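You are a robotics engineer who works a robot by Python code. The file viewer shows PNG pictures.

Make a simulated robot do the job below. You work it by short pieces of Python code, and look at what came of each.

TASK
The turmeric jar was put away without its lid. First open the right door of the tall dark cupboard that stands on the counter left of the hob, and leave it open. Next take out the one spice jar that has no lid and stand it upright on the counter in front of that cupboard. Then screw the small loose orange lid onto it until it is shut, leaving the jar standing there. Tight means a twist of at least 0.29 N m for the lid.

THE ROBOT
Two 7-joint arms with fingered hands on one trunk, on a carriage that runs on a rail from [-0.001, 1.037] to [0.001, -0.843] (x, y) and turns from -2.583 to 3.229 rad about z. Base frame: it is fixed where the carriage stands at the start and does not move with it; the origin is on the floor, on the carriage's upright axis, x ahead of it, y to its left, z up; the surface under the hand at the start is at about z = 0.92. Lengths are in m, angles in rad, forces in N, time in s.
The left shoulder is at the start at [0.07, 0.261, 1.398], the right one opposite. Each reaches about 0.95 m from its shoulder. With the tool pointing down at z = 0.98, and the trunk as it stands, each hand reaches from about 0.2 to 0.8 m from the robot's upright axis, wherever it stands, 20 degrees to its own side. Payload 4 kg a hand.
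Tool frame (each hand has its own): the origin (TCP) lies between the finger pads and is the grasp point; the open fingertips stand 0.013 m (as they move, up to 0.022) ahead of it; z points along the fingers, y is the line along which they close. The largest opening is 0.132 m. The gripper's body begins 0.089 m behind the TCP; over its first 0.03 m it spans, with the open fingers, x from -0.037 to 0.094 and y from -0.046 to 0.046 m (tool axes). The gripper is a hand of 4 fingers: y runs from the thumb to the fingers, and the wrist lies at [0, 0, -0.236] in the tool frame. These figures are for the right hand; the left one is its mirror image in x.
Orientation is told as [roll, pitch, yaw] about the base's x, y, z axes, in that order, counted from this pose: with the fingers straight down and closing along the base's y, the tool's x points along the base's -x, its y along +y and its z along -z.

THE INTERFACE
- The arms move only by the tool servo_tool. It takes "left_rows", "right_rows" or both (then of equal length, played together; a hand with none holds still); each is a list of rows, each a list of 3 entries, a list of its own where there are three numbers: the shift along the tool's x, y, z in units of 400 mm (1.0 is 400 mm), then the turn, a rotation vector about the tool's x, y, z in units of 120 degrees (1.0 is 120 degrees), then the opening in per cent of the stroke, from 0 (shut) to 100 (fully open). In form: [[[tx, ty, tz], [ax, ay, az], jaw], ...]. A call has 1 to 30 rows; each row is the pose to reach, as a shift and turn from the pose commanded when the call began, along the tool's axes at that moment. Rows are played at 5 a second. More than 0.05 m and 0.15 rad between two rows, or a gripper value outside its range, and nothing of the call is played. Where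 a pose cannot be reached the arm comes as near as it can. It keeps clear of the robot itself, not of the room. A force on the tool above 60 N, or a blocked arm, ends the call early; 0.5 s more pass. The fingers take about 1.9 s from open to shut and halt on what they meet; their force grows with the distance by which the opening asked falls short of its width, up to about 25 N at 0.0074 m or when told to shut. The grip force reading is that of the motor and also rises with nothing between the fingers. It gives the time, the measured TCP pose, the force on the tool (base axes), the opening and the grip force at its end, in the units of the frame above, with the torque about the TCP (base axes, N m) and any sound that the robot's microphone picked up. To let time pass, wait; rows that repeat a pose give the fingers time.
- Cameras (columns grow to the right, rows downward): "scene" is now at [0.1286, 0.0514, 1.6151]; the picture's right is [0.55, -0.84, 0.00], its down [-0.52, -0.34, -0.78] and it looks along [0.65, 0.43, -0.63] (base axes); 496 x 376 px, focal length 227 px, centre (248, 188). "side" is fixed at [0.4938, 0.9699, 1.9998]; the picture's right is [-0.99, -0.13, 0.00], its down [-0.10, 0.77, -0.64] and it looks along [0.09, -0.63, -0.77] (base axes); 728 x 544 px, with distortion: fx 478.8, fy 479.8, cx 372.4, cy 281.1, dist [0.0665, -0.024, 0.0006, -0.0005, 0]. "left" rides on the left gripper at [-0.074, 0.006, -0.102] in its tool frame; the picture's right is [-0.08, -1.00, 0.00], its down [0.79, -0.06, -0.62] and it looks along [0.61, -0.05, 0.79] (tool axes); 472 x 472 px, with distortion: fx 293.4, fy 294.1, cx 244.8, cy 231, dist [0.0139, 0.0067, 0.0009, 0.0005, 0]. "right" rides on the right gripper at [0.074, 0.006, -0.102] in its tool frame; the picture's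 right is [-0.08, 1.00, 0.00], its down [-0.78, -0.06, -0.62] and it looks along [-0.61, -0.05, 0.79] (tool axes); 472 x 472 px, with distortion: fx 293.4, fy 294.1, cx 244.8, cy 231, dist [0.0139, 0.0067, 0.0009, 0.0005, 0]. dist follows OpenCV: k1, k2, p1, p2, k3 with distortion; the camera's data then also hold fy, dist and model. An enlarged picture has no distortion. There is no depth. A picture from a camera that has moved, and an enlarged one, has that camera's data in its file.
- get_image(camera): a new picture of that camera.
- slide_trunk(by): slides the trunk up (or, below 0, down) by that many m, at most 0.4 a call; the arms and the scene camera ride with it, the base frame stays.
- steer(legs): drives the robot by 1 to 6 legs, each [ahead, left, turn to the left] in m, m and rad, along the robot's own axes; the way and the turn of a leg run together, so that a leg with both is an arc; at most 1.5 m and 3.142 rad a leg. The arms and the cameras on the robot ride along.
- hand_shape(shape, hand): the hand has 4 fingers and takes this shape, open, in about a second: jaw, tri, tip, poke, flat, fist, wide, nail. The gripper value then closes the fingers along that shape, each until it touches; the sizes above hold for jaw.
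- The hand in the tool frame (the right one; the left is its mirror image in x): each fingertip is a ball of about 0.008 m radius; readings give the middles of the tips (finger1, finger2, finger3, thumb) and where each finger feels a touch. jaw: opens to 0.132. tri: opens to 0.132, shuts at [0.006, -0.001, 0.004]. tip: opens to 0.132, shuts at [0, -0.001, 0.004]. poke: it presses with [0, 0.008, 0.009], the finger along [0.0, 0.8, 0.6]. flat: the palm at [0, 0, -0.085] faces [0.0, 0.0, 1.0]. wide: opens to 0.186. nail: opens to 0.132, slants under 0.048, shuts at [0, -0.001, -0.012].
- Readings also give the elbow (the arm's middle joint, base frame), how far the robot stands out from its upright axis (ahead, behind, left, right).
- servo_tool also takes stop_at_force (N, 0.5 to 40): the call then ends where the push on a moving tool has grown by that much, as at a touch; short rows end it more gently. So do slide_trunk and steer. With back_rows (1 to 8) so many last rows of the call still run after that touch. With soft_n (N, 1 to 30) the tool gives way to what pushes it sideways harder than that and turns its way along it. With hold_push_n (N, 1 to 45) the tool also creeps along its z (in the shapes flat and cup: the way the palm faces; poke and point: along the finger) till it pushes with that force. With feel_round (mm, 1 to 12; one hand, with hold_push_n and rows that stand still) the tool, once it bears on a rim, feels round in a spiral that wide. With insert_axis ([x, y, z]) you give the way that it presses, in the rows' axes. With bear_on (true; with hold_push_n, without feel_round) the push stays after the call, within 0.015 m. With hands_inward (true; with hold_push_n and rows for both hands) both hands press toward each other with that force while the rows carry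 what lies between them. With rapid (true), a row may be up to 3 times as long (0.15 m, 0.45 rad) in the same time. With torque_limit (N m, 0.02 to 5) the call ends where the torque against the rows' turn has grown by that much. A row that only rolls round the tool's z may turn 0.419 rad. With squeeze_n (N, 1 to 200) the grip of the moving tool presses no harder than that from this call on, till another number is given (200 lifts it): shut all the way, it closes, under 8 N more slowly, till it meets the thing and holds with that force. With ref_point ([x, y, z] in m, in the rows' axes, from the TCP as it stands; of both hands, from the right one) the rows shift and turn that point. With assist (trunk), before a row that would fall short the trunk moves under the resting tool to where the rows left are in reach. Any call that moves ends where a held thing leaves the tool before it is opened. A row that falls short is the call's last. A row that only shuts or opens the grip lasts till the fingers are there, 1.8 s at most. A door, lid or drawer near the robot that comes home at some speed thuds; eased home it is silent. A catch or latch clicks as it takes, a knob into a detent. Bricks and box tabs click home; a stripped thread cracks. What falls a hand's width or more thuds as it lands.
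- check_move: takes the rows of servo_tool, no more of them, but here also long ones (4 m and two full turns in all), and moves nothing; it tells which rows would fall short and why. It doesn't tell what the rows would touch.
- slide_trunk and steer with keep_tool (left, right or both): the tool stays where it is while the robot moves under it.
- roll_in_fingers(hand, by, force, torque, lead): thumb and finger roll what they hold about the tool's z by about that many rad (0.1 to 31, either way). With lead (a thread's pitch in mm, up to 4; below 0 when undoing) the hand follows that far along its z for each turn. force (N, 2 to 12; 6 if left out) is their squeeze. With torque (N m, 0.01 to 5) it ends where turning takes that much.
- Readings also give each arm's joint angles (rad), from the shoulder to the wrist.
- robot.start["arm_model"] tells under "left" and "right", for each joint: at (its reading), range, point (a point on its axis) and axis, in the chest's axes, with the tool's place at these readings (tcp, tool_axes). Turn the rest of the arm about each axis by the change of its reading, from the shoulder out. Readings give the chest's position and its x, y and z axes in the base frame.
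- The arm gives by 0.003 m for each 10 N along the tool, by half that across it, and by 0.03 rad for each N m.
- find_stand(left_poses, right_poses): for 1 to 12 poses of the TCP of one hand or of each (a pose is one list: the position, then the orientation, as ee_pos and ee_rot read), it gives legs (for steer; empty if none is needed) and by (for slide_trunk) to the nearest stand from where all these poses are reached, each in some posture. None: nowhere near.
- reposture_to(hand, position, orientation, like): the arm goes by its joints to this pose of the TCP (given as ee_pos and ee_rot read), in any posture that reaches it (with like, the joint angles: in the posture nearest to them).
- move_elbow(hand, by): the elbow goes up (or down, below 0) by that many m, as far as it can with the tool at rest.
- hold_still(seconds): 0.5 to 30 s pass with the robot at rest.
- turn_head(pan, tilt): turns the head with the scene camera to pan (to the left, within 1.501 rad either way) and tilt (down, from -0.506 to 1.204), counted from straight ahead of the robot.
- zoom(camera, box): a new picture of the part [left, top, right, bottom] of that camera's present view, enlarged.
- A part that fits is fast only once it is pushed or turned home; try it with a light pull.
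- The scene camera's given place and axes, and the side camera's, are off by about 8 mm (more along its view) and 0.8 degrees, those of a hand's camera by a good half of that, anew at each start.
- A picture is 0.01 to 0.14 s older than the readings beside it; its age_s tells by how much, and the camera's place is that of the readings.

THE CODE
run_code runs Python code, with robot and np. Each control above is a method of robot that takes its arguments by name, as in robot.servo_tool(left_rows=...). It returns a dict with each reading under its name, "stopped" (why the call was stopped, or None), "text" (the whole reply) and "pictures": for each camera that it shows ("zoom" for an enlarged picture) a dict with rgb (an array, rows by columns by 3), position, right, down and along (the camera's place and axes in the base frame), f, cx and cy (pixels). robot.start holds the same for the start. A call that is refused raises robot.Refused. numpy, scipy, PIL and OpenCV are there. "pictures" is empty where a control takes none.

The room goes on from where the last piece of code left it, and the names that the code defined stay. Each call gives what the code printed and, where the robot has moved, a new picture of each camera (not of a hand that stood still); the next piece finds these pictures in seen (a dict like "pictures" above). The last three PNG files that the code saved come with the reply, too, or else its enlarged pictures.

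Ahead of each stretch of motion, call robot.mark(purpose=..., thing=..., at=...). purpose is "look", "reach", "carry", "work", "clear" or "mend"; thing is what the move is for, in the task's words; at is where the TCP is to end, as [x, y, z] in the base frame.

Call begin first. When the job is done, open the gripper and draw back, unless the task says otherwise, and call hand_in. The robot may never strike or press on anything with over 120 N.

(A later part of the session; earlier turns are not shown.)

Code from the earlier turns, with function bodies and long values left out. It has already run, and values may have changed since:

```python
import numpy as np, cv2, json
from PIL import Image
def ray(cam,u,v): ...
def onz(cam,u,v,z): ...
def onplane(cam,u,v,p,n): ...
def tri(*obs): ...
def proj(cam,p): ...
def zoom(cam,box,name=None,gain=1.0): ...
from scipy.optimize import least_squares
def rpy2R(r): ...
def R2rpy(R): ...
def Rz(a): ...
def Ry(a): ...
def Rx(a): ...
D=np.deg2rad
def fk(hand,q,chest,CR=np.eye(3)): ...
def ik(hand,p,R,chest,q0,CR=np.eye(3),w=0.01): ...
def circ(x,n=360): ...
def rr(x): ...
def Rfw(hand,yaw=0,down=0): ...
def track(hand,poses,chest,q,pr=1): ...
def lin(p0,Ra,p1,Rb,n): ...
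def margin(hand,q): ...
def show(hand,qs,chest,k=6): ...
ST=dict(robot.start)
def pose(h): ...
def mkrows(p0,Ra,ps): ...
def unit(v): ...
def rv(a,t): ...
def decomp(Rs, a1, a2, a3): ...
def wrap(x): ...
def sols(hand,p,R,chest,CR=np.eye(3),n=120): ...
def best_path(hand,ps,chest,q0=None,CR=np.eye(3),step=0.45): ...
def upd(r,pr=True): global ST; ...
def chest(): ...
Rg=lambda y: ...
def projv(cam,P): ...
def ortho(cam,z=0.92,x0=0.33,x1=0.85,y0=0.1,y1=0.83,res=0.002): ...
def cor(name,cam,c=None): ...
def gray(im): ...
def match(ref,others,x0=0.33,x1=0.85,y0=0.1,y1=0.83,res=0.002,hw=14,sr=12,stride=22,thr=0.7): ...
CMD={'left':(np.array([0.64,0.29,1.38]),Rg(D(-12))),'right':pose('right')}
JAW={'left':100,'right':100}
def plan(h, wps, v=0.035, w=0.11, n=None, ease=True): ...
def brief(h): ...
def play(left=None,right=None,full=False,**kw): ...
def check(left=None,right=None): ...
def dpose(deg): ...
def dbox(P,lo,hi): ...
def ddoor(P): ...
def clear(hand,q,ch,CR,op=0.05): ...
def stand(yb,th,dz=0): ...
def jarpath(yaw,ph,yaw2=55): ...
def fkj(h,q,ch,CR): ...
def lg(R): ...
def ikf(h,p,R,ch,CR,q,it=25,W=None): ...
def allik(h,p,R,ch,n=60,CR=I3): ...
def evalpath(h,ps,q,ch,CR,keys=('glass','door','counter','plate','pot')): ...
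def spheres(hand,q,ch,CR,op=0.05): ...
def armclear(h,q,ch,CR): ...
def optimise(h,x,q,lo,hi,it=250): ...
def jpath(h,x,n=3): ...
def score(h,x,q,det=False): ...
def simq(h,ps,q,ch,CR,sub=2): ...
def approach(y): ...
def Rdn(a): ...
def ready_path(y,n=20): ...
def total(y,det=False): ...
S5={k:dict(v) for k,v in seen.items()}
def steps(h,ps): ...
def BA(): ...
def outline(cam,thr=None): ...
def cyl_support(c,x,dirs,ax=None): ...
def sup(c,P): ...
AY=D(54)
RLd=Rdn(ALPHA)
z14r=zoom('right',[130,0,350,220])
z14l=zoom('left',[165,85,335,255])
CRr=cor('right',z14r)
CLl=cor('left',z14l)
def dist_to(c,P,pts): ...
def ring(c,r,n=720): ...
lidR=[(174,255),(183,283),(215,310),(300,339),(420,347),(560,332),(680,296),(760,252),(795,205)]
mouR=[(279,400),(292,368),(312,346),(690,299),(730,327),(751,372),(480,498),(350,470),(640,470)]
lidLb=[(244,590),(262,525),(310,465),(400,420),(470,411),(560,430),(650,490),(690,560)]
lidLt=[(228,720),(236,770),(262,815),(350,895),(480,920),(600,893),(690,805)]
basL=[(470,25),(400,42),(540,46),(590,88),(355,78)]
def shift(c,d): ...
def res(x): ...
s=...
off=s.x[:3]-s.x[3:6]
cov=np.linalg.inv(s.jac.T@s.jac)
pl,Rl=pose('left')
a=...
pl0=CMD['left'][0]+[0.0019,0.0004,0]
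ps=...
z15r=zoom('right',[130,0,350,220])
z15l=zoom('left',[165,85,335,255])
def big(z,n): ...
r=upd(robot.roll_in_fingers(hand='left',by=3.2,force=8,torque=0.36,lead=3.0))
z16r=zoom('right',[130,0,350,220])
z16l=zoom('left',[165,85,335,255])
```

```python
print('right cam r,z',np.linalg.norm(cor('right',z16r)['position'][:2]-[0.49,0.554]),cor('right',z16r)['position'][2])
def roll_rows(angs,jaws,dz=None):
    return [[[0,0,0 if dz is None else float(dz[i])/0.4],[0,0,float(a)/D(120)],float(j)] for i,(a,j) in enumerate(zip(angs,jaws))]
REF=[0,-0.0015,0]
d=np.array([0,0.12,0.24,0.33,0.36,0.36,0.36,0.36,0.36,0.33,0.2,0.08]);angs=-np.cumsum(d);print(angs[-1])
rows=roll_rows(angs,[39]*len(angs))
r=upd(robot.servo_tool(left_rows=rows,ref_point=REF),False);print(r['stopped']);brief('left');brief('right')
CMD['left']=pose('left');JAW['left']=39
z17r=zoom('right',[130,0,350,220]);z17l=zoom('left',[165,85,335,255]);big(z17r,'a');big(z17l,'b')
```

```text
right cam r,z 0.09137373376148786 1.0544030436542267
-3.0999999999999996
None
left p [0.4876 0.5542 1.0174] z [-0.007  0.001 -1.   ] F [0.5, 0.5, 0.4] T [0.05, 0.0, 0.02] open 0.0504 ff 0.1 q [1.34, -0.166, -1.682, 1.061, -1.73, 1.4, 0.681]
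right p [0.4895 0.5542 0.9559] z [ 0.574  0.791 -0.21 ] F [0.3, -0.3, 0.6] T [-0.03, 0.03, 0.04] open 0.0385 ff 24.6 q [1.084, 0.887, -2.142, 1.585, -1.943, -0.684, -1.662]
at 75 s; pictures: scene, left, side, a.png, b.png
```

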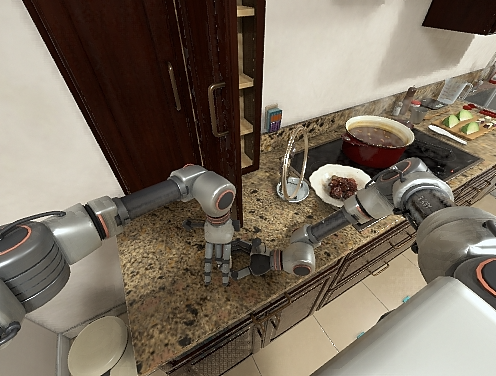

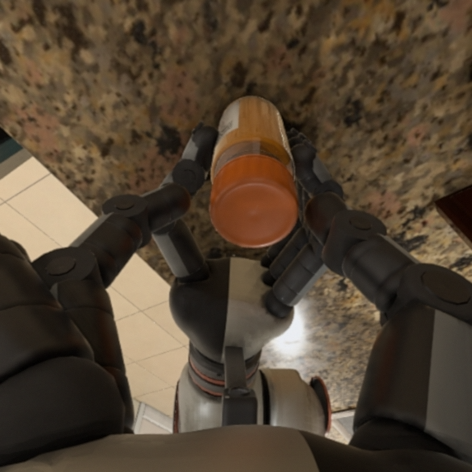

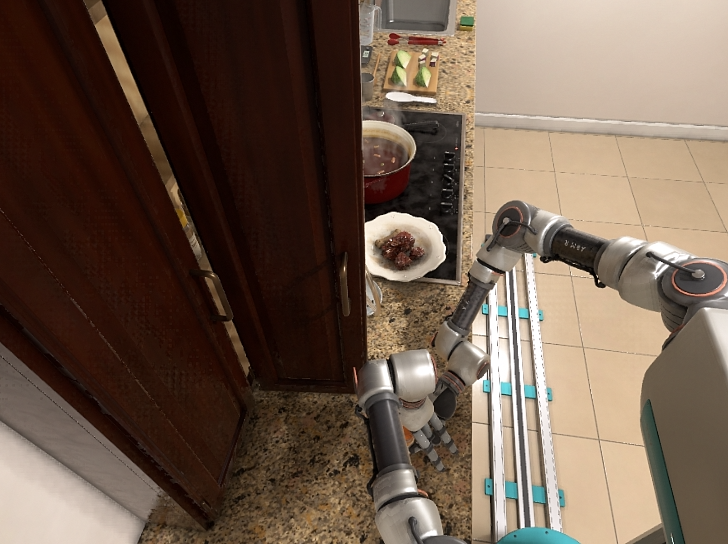

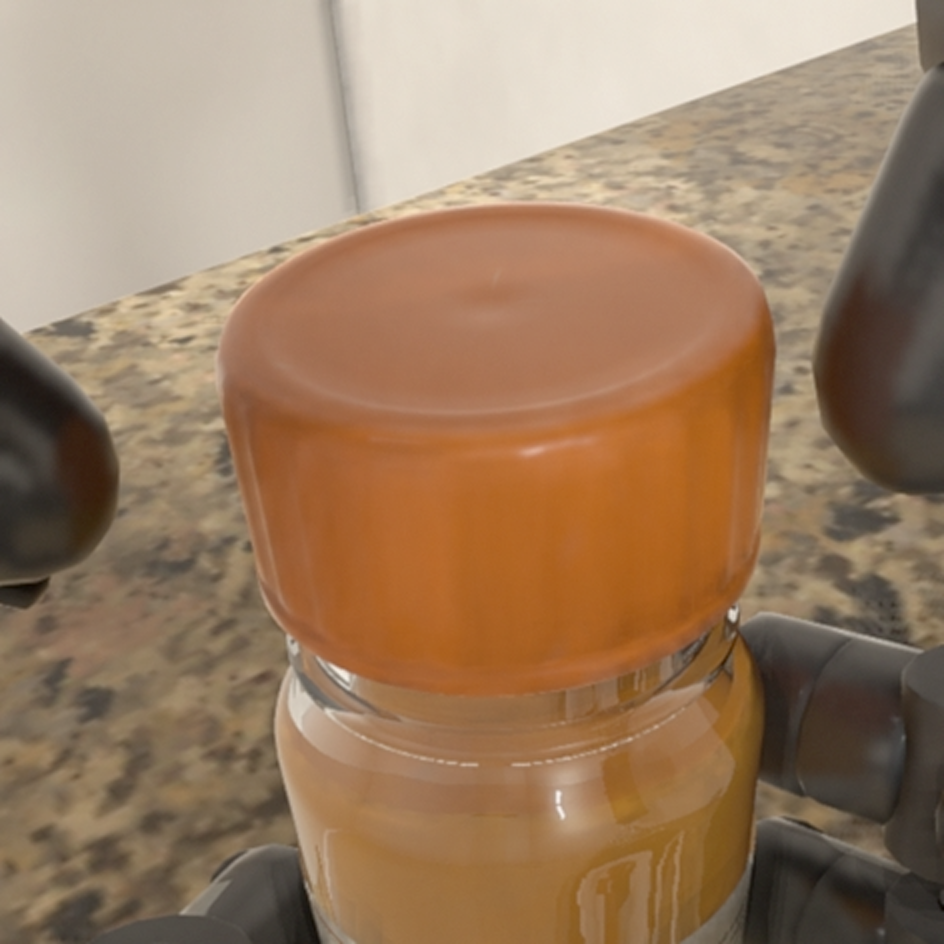

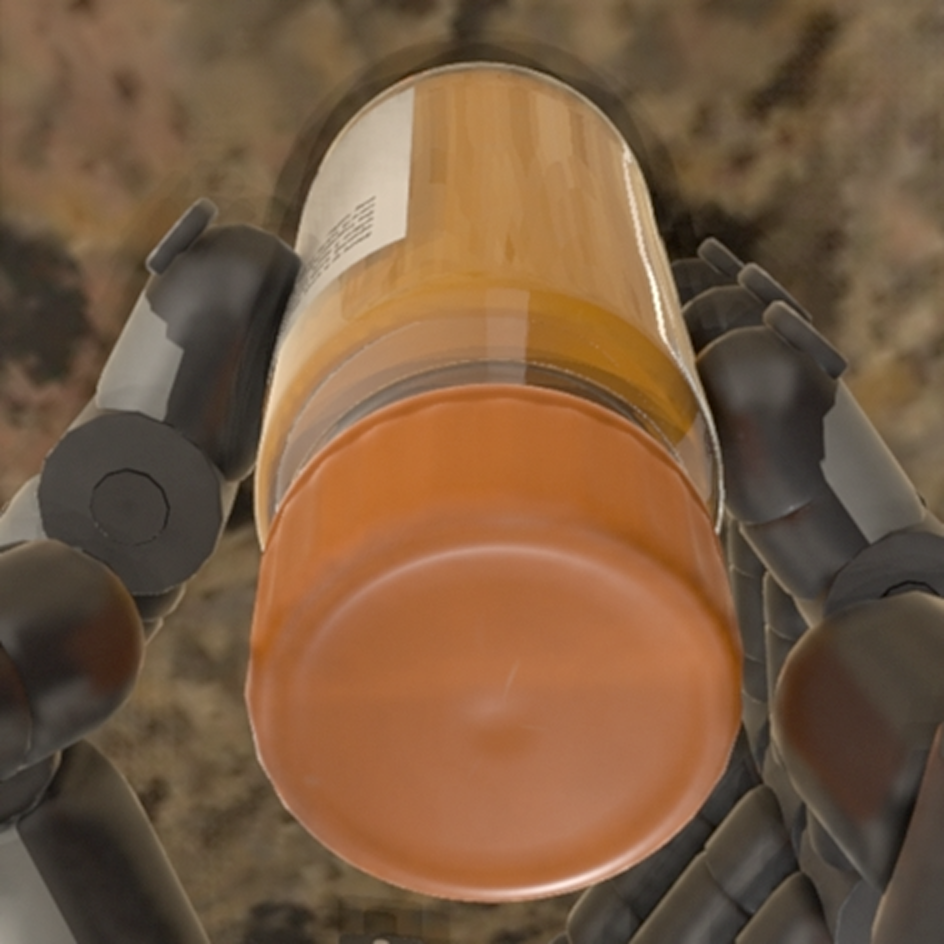

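```python
def lid_in_tool(z,lb,lt,p,R):
    c=cor('left',z)
    s=least_squares(lambda x:np.r_[dist_to(c,ring(x,0.0195),lb),dist_to(c,ring(x+[0,0,0.0172],0.0191),lt)],p-[0,0,0.017],x_scale=0.001)
    return R.T@(s.x-p),np.abs(s.fun).max()
def tool_from_cam(z):
    # nominal tool pose from the camera's own data
    r_=unit([-0.08,-1,0]);a_=unit([0.61,-0.05,0.79]);d_=np.cross(a_,r_)
    R=np.array([z['right'],z['down'],z['along']]).T@np.array([r_,d_,a_]);return z['position']-R@[-0.074,0.006,-0.102],R
print('first grip',lid_in_tool(z14l,lidLb,lidLt,*tool_from_cam(z14l)))
print('after turn',lid_in_tool(z16l,[(238,575),(275,495),(330,441),(460,405),(580,432),(650,495),(690,560)],[(221,700),(240,780),(300,862),(380,903),(470,914),(600,884),(690,780),(709,690)],*tool_from_cam(z16l)))
o,e=lid_in_tool(z17l,[(262,560),(290,485),(370,413),(490,383),(600,405),(690,478),(724,550)],[(247,690),(262,770),(330,851),(420,891),(520,902),(640,860),(720,775),(741,680)],*tool_from_cam(z17l));print('now',o,e)
print(ST['left_fingertips'])
```

```text
first grip (array([-0.0006, -0.0046,  0.0164]), np.float64(2.5762445065740454))
after turn (array([-0.001 , -0.0041,  0.0166]), np.float64(2.7389060848654005))
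now [-0.0036 -0.0061  0.0156] 2.4279399994257003
[[-0.023, 0.1015, -0.0119], [0.0001, 0.0332, 0.0053], [0.0226, 0.1023, -0.0118], [-0.0005, -0.0355, 0.0029]]
at 75 s; pictures: none, as the robot has not moved
```

```python
sh=[-0.002/0.4,-0.0015/0.4,0]
r=upd(robot.servo_tool(left_rows=[[sh,[0,0,0],35],[sh,[0,0,0],0]],squeeze_n=200),False);brief('left');print(r.get('left_touch'));brief('right')
T0=np.array(ST['left_wrist_torque']);yaw0=ST['left_ee_rot'][2]
REF=[0.0005,-0.001,0]
angs=np.cumsum([0.06,0.11]+[0.14]*23);print(angs[-1])
r=upd(robot.servo_tool(left_rows=roll_rows(angs,[0]*len(angs),angs*0.003/(2*np.pi)),ref_point=REF,torque_limit=0.14),False)
print(r['stopped'],{k:v for k,v in r.items() if k not in robot.start});brief('left');brief('right');print('turned',wrap(yaw0-ST['left_ee_rot'][2]),ST['left_ee_rot'])
z18r=zoom('right',[130,0,350,220]);z18l=zoom('left',[165,85,335,255]);big(z18r,'a');big(z18l,'b')
```

```text
left p [0.4886 0.5563 1.0163] z [-0.009 -0.    -1.   ] F [-0.7, -0.7, 0.7] T [0.05, 0.08, 0.03] open 0.0333 ff 24.8 q [1.34, -0.166, -1.682, 1.052, -1.73, 1.398, 0.672]
[None, [-0.0005, 0.0183, 0.0061], None, [0.0001, -0.0203, 0.0023]]
right p [0.4897 0.5544 0.956 ] z [ 0.576  0.79  -0.21 ] F [0.2, 0.8, 1.3] T [-0.04, -0.03, -0.03] open 0.0385 ff 24.9 q [1.084, 0.887, -2.142, 1.587, -1.941, -0.684, -1.663]
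3.3900000000000023
stopped in row 12 (left hand): the torque grew by the amount asked; the commanded pose is now the measured one {'left_touch': [None, [-0.0008, 0.0177, 0.0049], None, [0.0, -0.0201, 0.0016]], 'right_touch': [[0.0227, 0.0199, 0.0026], [-0.0006, 0.0213, 0.0031], [-0.0228, 0.021, 0.0052], [0.0003, -0.0212, 0.0023]], "left joints allow a turn about the tool's z of": [2.269, -3.665], 'stopped in row 12 (left hand)': 'the torque grew by the amount asked; the commanded pose is now the measured one'}
left p [0.4931 0.5559 1.0155] z [-0.007  0.005 -1.   ] F [-0.2, -0.8, 0.4] T [0.05, -0.01, 0.03] open 0.0333 ff 25.2 q [1.365, -0.175, -1.726, 1.042, -1.686, 1.374, -0.648]
right p [0.4906 0.5552 0.9563] z [ 0.581  0.786 -0.213] F [0.1, 0.8, 0.9] T [-0.05, -0.02, -0.04] open 0.0377 ff 25.0 q [1.08, 0.888, -2.135, 1.592, -1.929, -0.677, -1.679]
turned 1.3179999999999996 [0.002, 0.008, -0.333]
at 79 s; pictures: scene, left, side, a.png, b.png
```

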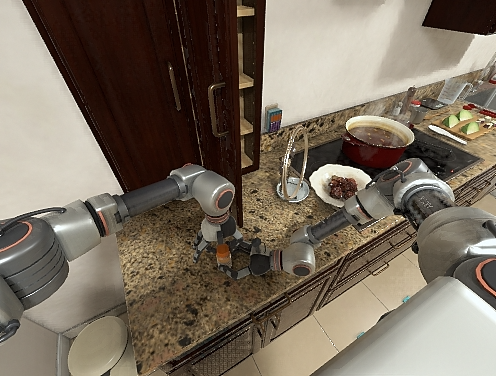

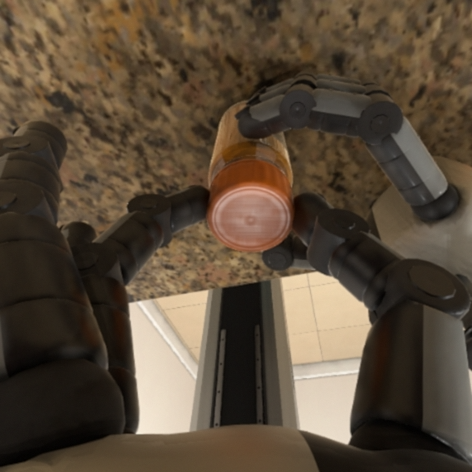

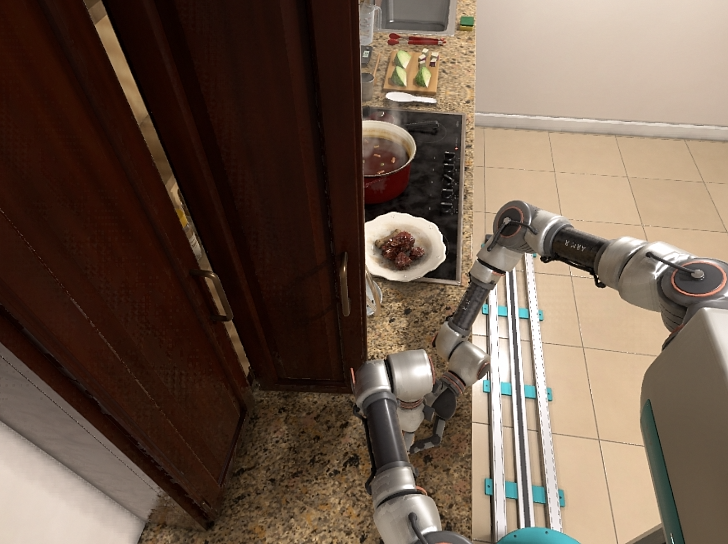

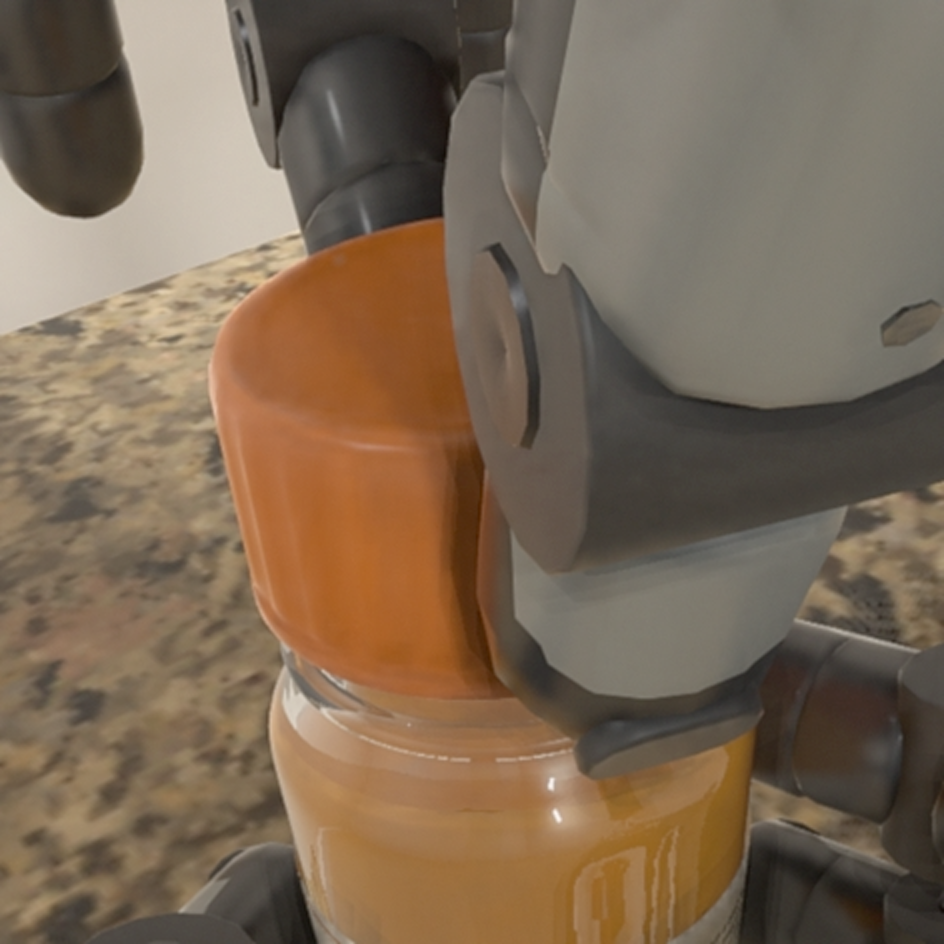

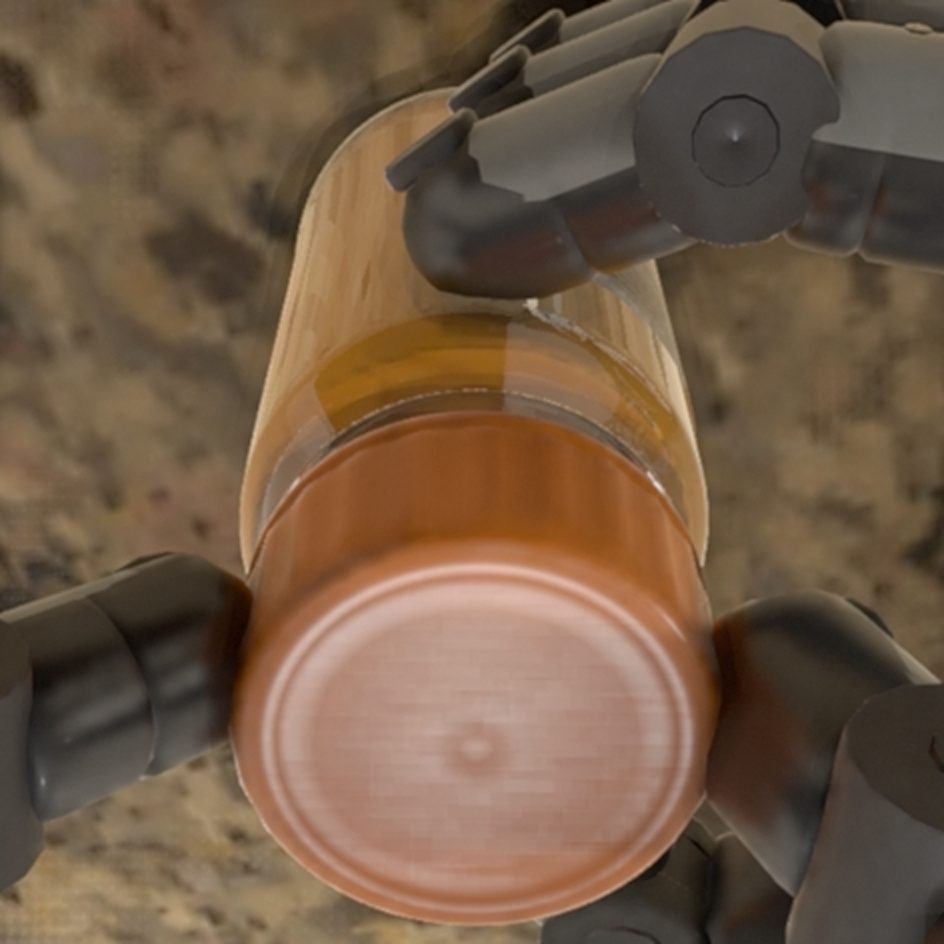

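```python
ra=robot.get_image(camera='right')['pictures']['right']
yaw1=ST['left_ee_rot'][2]
angs=np.cumsum([0.03]*26)
r=upd(robot.servo_tool(left_rows=roll_rows(angs,[0]*len(angs),angs*0.003/(2*np.pi)),ref_point=[0,-0.0012,0],torque_limit=0.38),False)
print(r['stopped'],{k:v for k,v in r.items() if k not in robot.start});brief('left');brief('right');print('turned',wrap(yaw1-ST['left_ee_rot'][2]),ST['left_ee_rot'])
rb=robot.get_image(camera='right')['pictures']['right']
Image.fromarray(np.hstack([ra['rgb'],rb['rgb']])).save('a.png')
z19l=zoom('left',[165,85,335,255]);big(z19l,'b')
```

```text
stopped in row 8 (left hand): the torque grew by the amount asked; the commanded pose is now the measured one {'left_touch': [None, [0.0003, 0.0181, 0.005], None, [0.001, -0.0209, 0.001]], 'right_touch': [[0.0228, 0.0188, 0.0032], [0.0003, 0.0212, 0.003], [-0.0231, 0.0204, 0.006], [0.0005, -0.0211, 0.0019]], "left joints allow a turn about the tool's z of": [2.094, -3.84], 'stopped in row 8 (left hand)': 'the torque grew by the amount asked; the commanded pose is now the measured one'}
left p [0.4914 0.5552 1.0149] z [-0.004  0.008 -1.   ] F [0.4, -0.6, -0.4] T [0.04, -0.03, 0.34] open 0.0335 ff 25.1 q [1.367, -0.178, -1.731, 1.037, -1.682, 1.372, -0.845]
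right p [0.4908 0.5535 0.9553] z [ 0.596  0.773 -0.216] F [-0.6, 0.6, 0.6] T [-0.13, 0.03, -0.35] open 0.0373 ff 24.8 q [1.063, 0.895, -2.121, 1.6, -1.897, -0.668, -1.716]
turned 0.19600000000000017 [0.005, 0.007, -0.529]
at 83 s; pictures: scene, left, side, a.png, b.png
```

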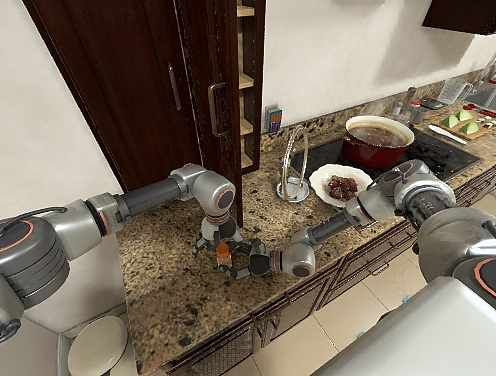

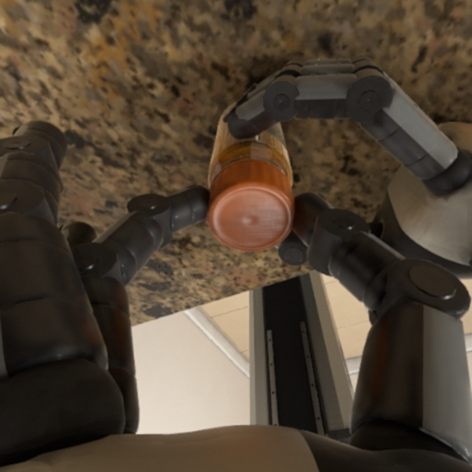

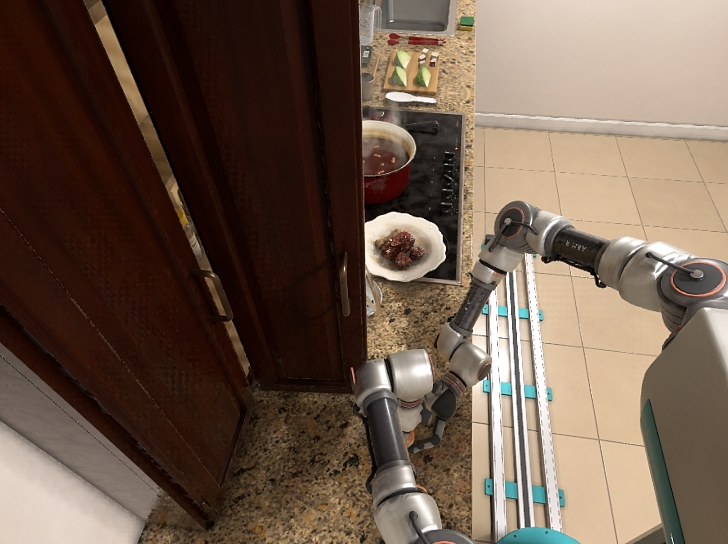

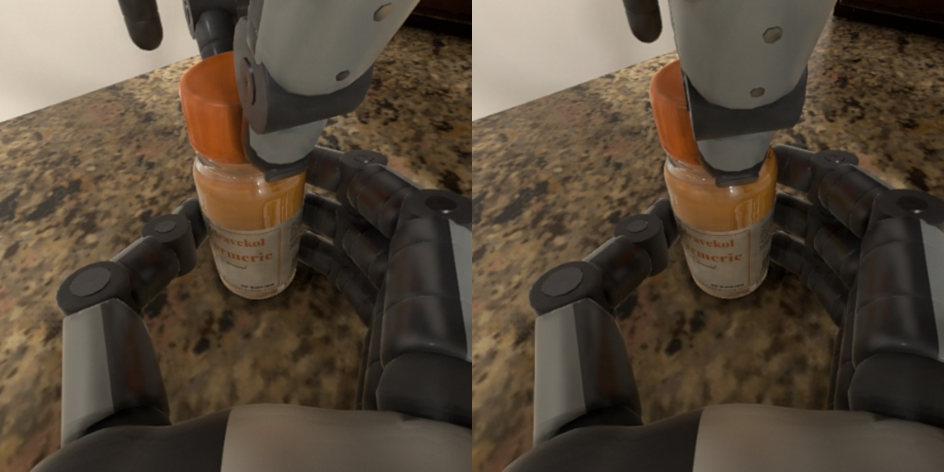

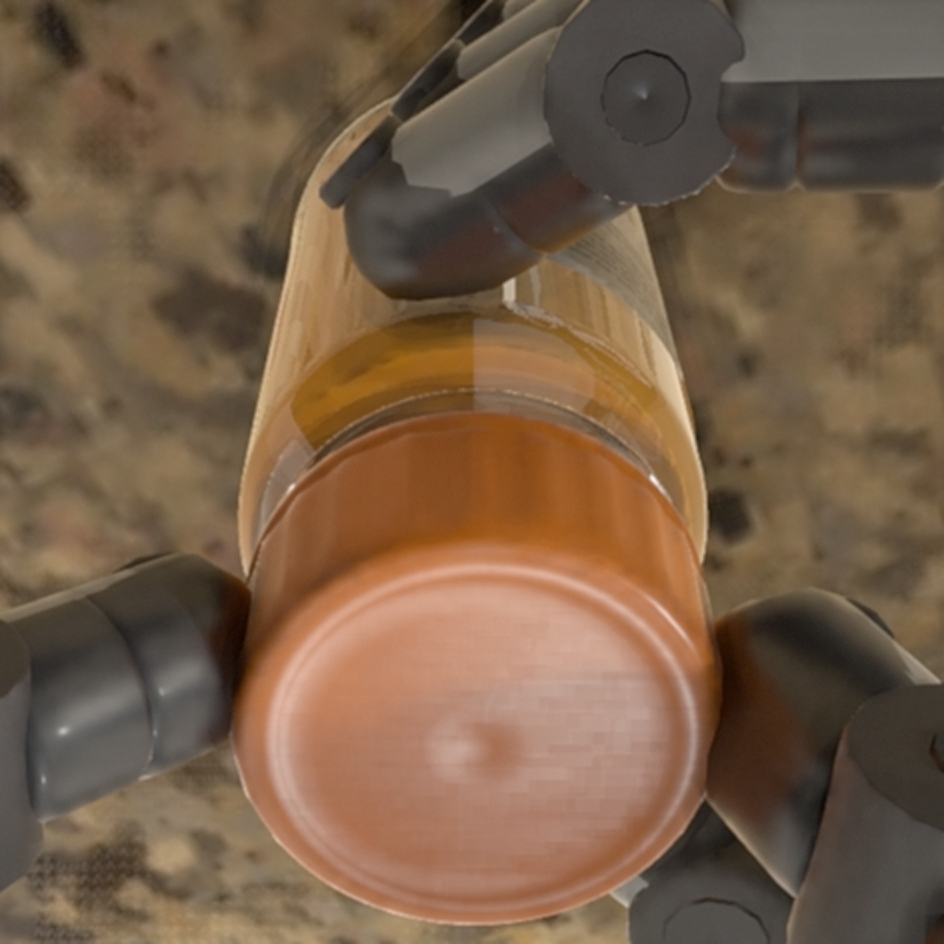

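```python
CMD['left']=pose('left');JAW['left']=0;pl,Rl=CMD['left']
endL=np.array([0.45,0.71,1.15])
ps=[(pl,Rl,j) for j in (26,32,37,37)]
JAW['left']=37
ps+=plan('left',[(pl+[0,0.002,0.035],Rl,37),(pl+[-0.005,0.03,0.085],Rl,42),(endL,Rz(D(15))@Rl,55)],v=0.025)
Q,e=simq('left',ps,np.array(ST['left_joint angles']),*chest());print(len(ps),e,np.min([armclear('left',q,*chest()) for q in Q],0))
robot.mark(purpose='clear',thing='small loose orange lid',at=list(map(float,endL)))
r=play(left=ps);brief('right')
z20=zoom('right',[130,0,350,220]);big(z20,'a')
```

```text
16 8.744285359252047e-05 [0.2101 0.0384 0.2962 0.3923 0.1826]
left p [0.453  0.7094 1.1488] z [-0.007  0.002 -1.   ] F [-0.3, 0.5, -0.7] T [0.03, -0.01, -0.02] open 0.0716 ff 0.1 q [1.573, 0.284, -1.618, 1.698, -1.567, 1.529, -0.424]
t 87.0 stopped None {'right_touch': [[0.0232, 0.0193, 0.0028], [0.0007, 0.0215, 0.0038], [-0.0227, 0.0209, 0.0048], [-0.0002, -0.0201, 0.0017]], "left joints allow a turn about the tool's z of": [2.443, -3.316]}
right p [0.4906 0.5535 0.9556] z [ 0.59   0.778 -0.217] F [-1.1, 1.2, 0.6] T [0.0, 0.03, 0.0] open 0.0371 ff 25.3 q [1.072, 0.892, -2.128, 1.595, -1.915, -0.672, -1.695]
at 87 s; pictures: scene, left, side, a.png
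```

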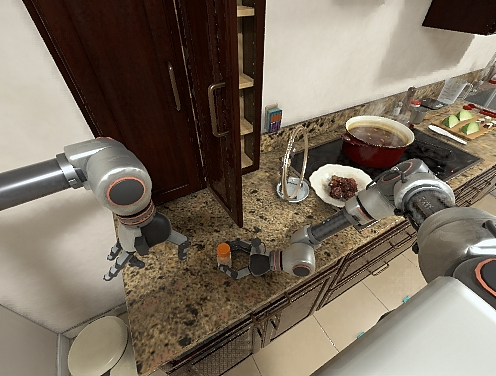

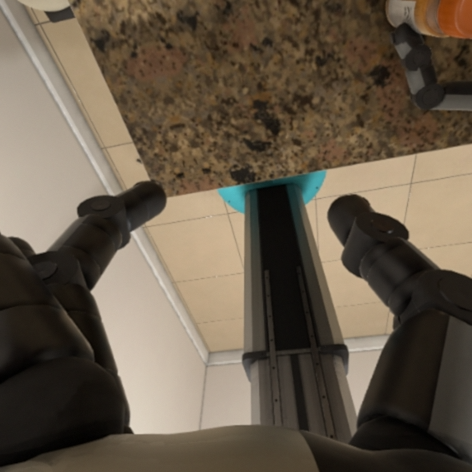

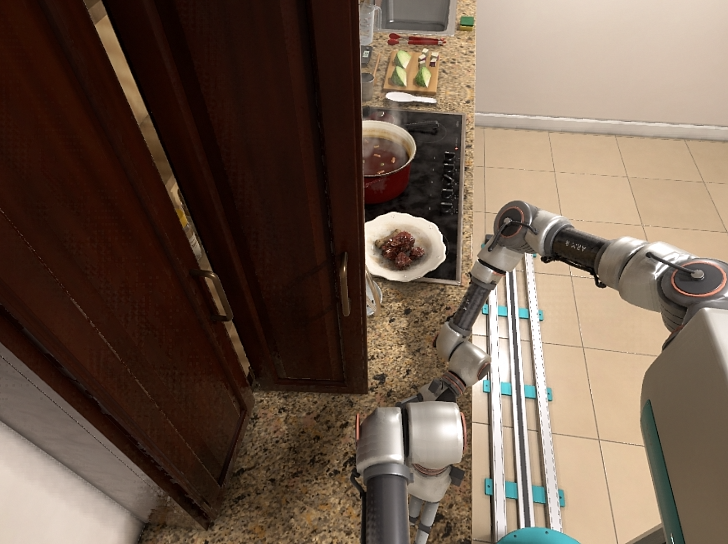

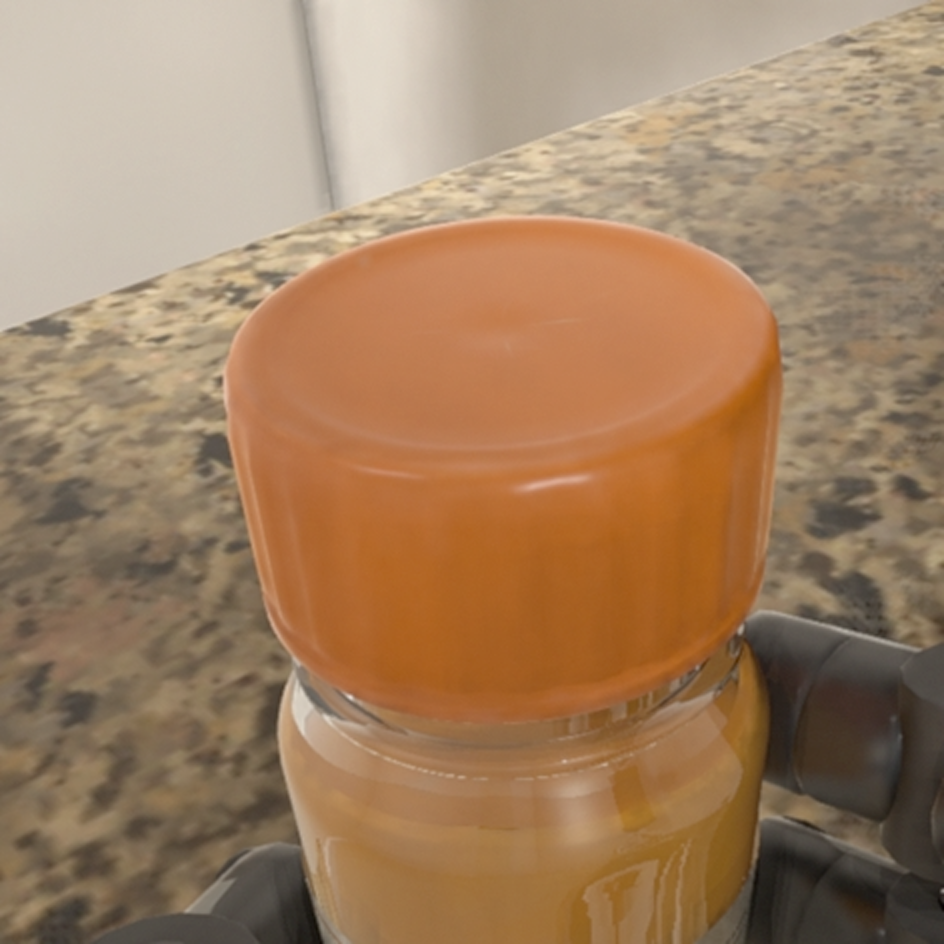

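```python
pr_,Rr=CMD['right'];za_=np.array([np.cos(AY),np.sin(AY),0])
endR=pr_-za_*0.13+[0,0,0.11]
ps=[(pr_,Rr,j) for j in (28,35,44,53,58)]
JAW['right']=58
ps+=plan('right',[(pr_-za_*0.045+[0,0,0.014],Rr,62),(endR,Rr,75)],v=0.022)
Q,e=simq('right',ps,np.array(ST['right_joint angles']),*chest());print(len(ps),e,np.min([armclear('right',q,*chest()) for q in Q],0))
robot.mark(purpose='clear',thing='turmeric jar',at=list(map(float,endR)))
r=play(right=ps)
z21=zoom('right',[130,20,380,270],'a',1.3);z22=zoom('scene',[150,130,400,330],'b',1.3)
sd=robot.get_image(camera='side')['pictures']['side']
Image.fromarray(np.hstack([S5['side']['rgb'][100:480,180:520],sd['rgb'][100:480,180:520]])).save('c.png')
```

```text
15 5.7605307404607826e-05 [0.131  0.076  0.0441 0.1183 0.2334]
right p [0.4131 0.4514 1.0681] z [ 0.59   0.778 -0.215] F [0.0, 0.3, 0.5] T [0.01, 0.01, -0.01] open 0.0969 ff 0.0 q [1.367, 1.407, -2.231, 2.002, -2.323, -0.536, -1.377]
t 92.1 stopped None {"right joints allow a turn about the tool's z of": [4.363, -1.745]}
at 92 s; pictures: scene, right, side, a.png, b.png, c.png
```

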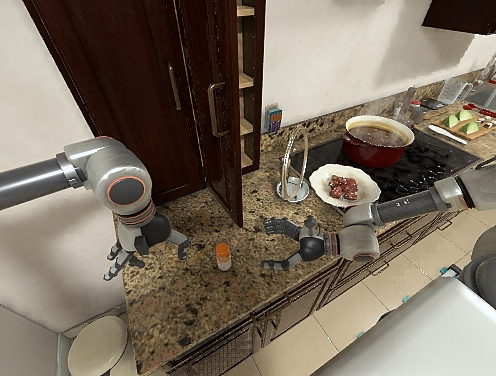

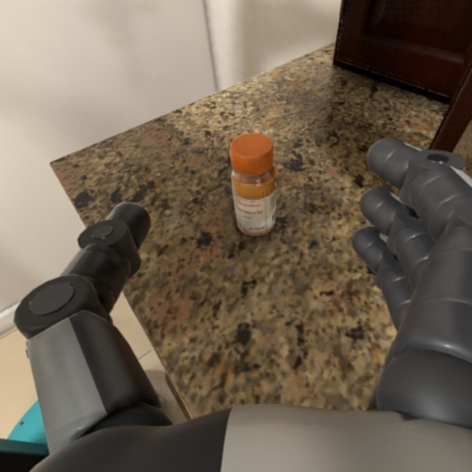

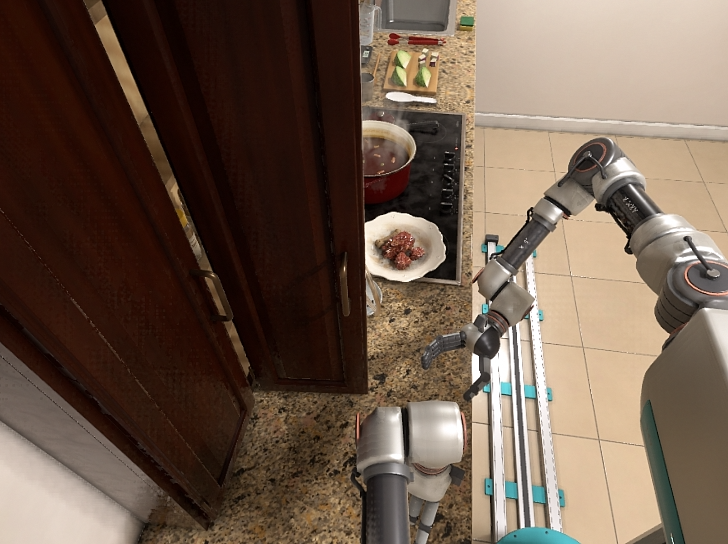

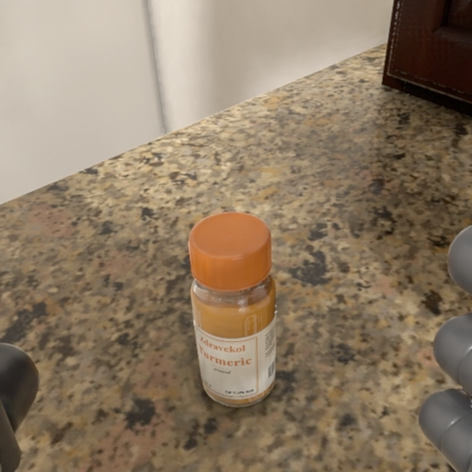

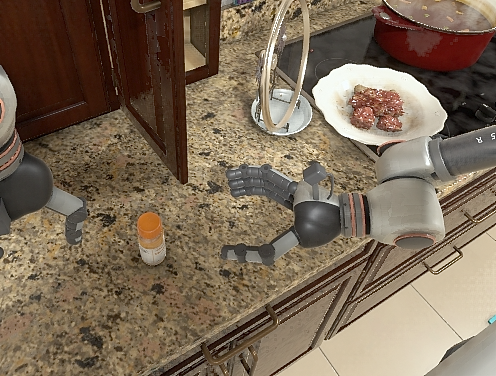

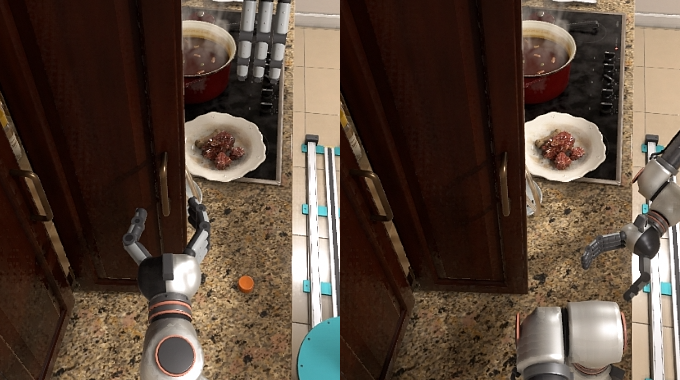

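Request:
hand_in()

```text
Handed in.
```

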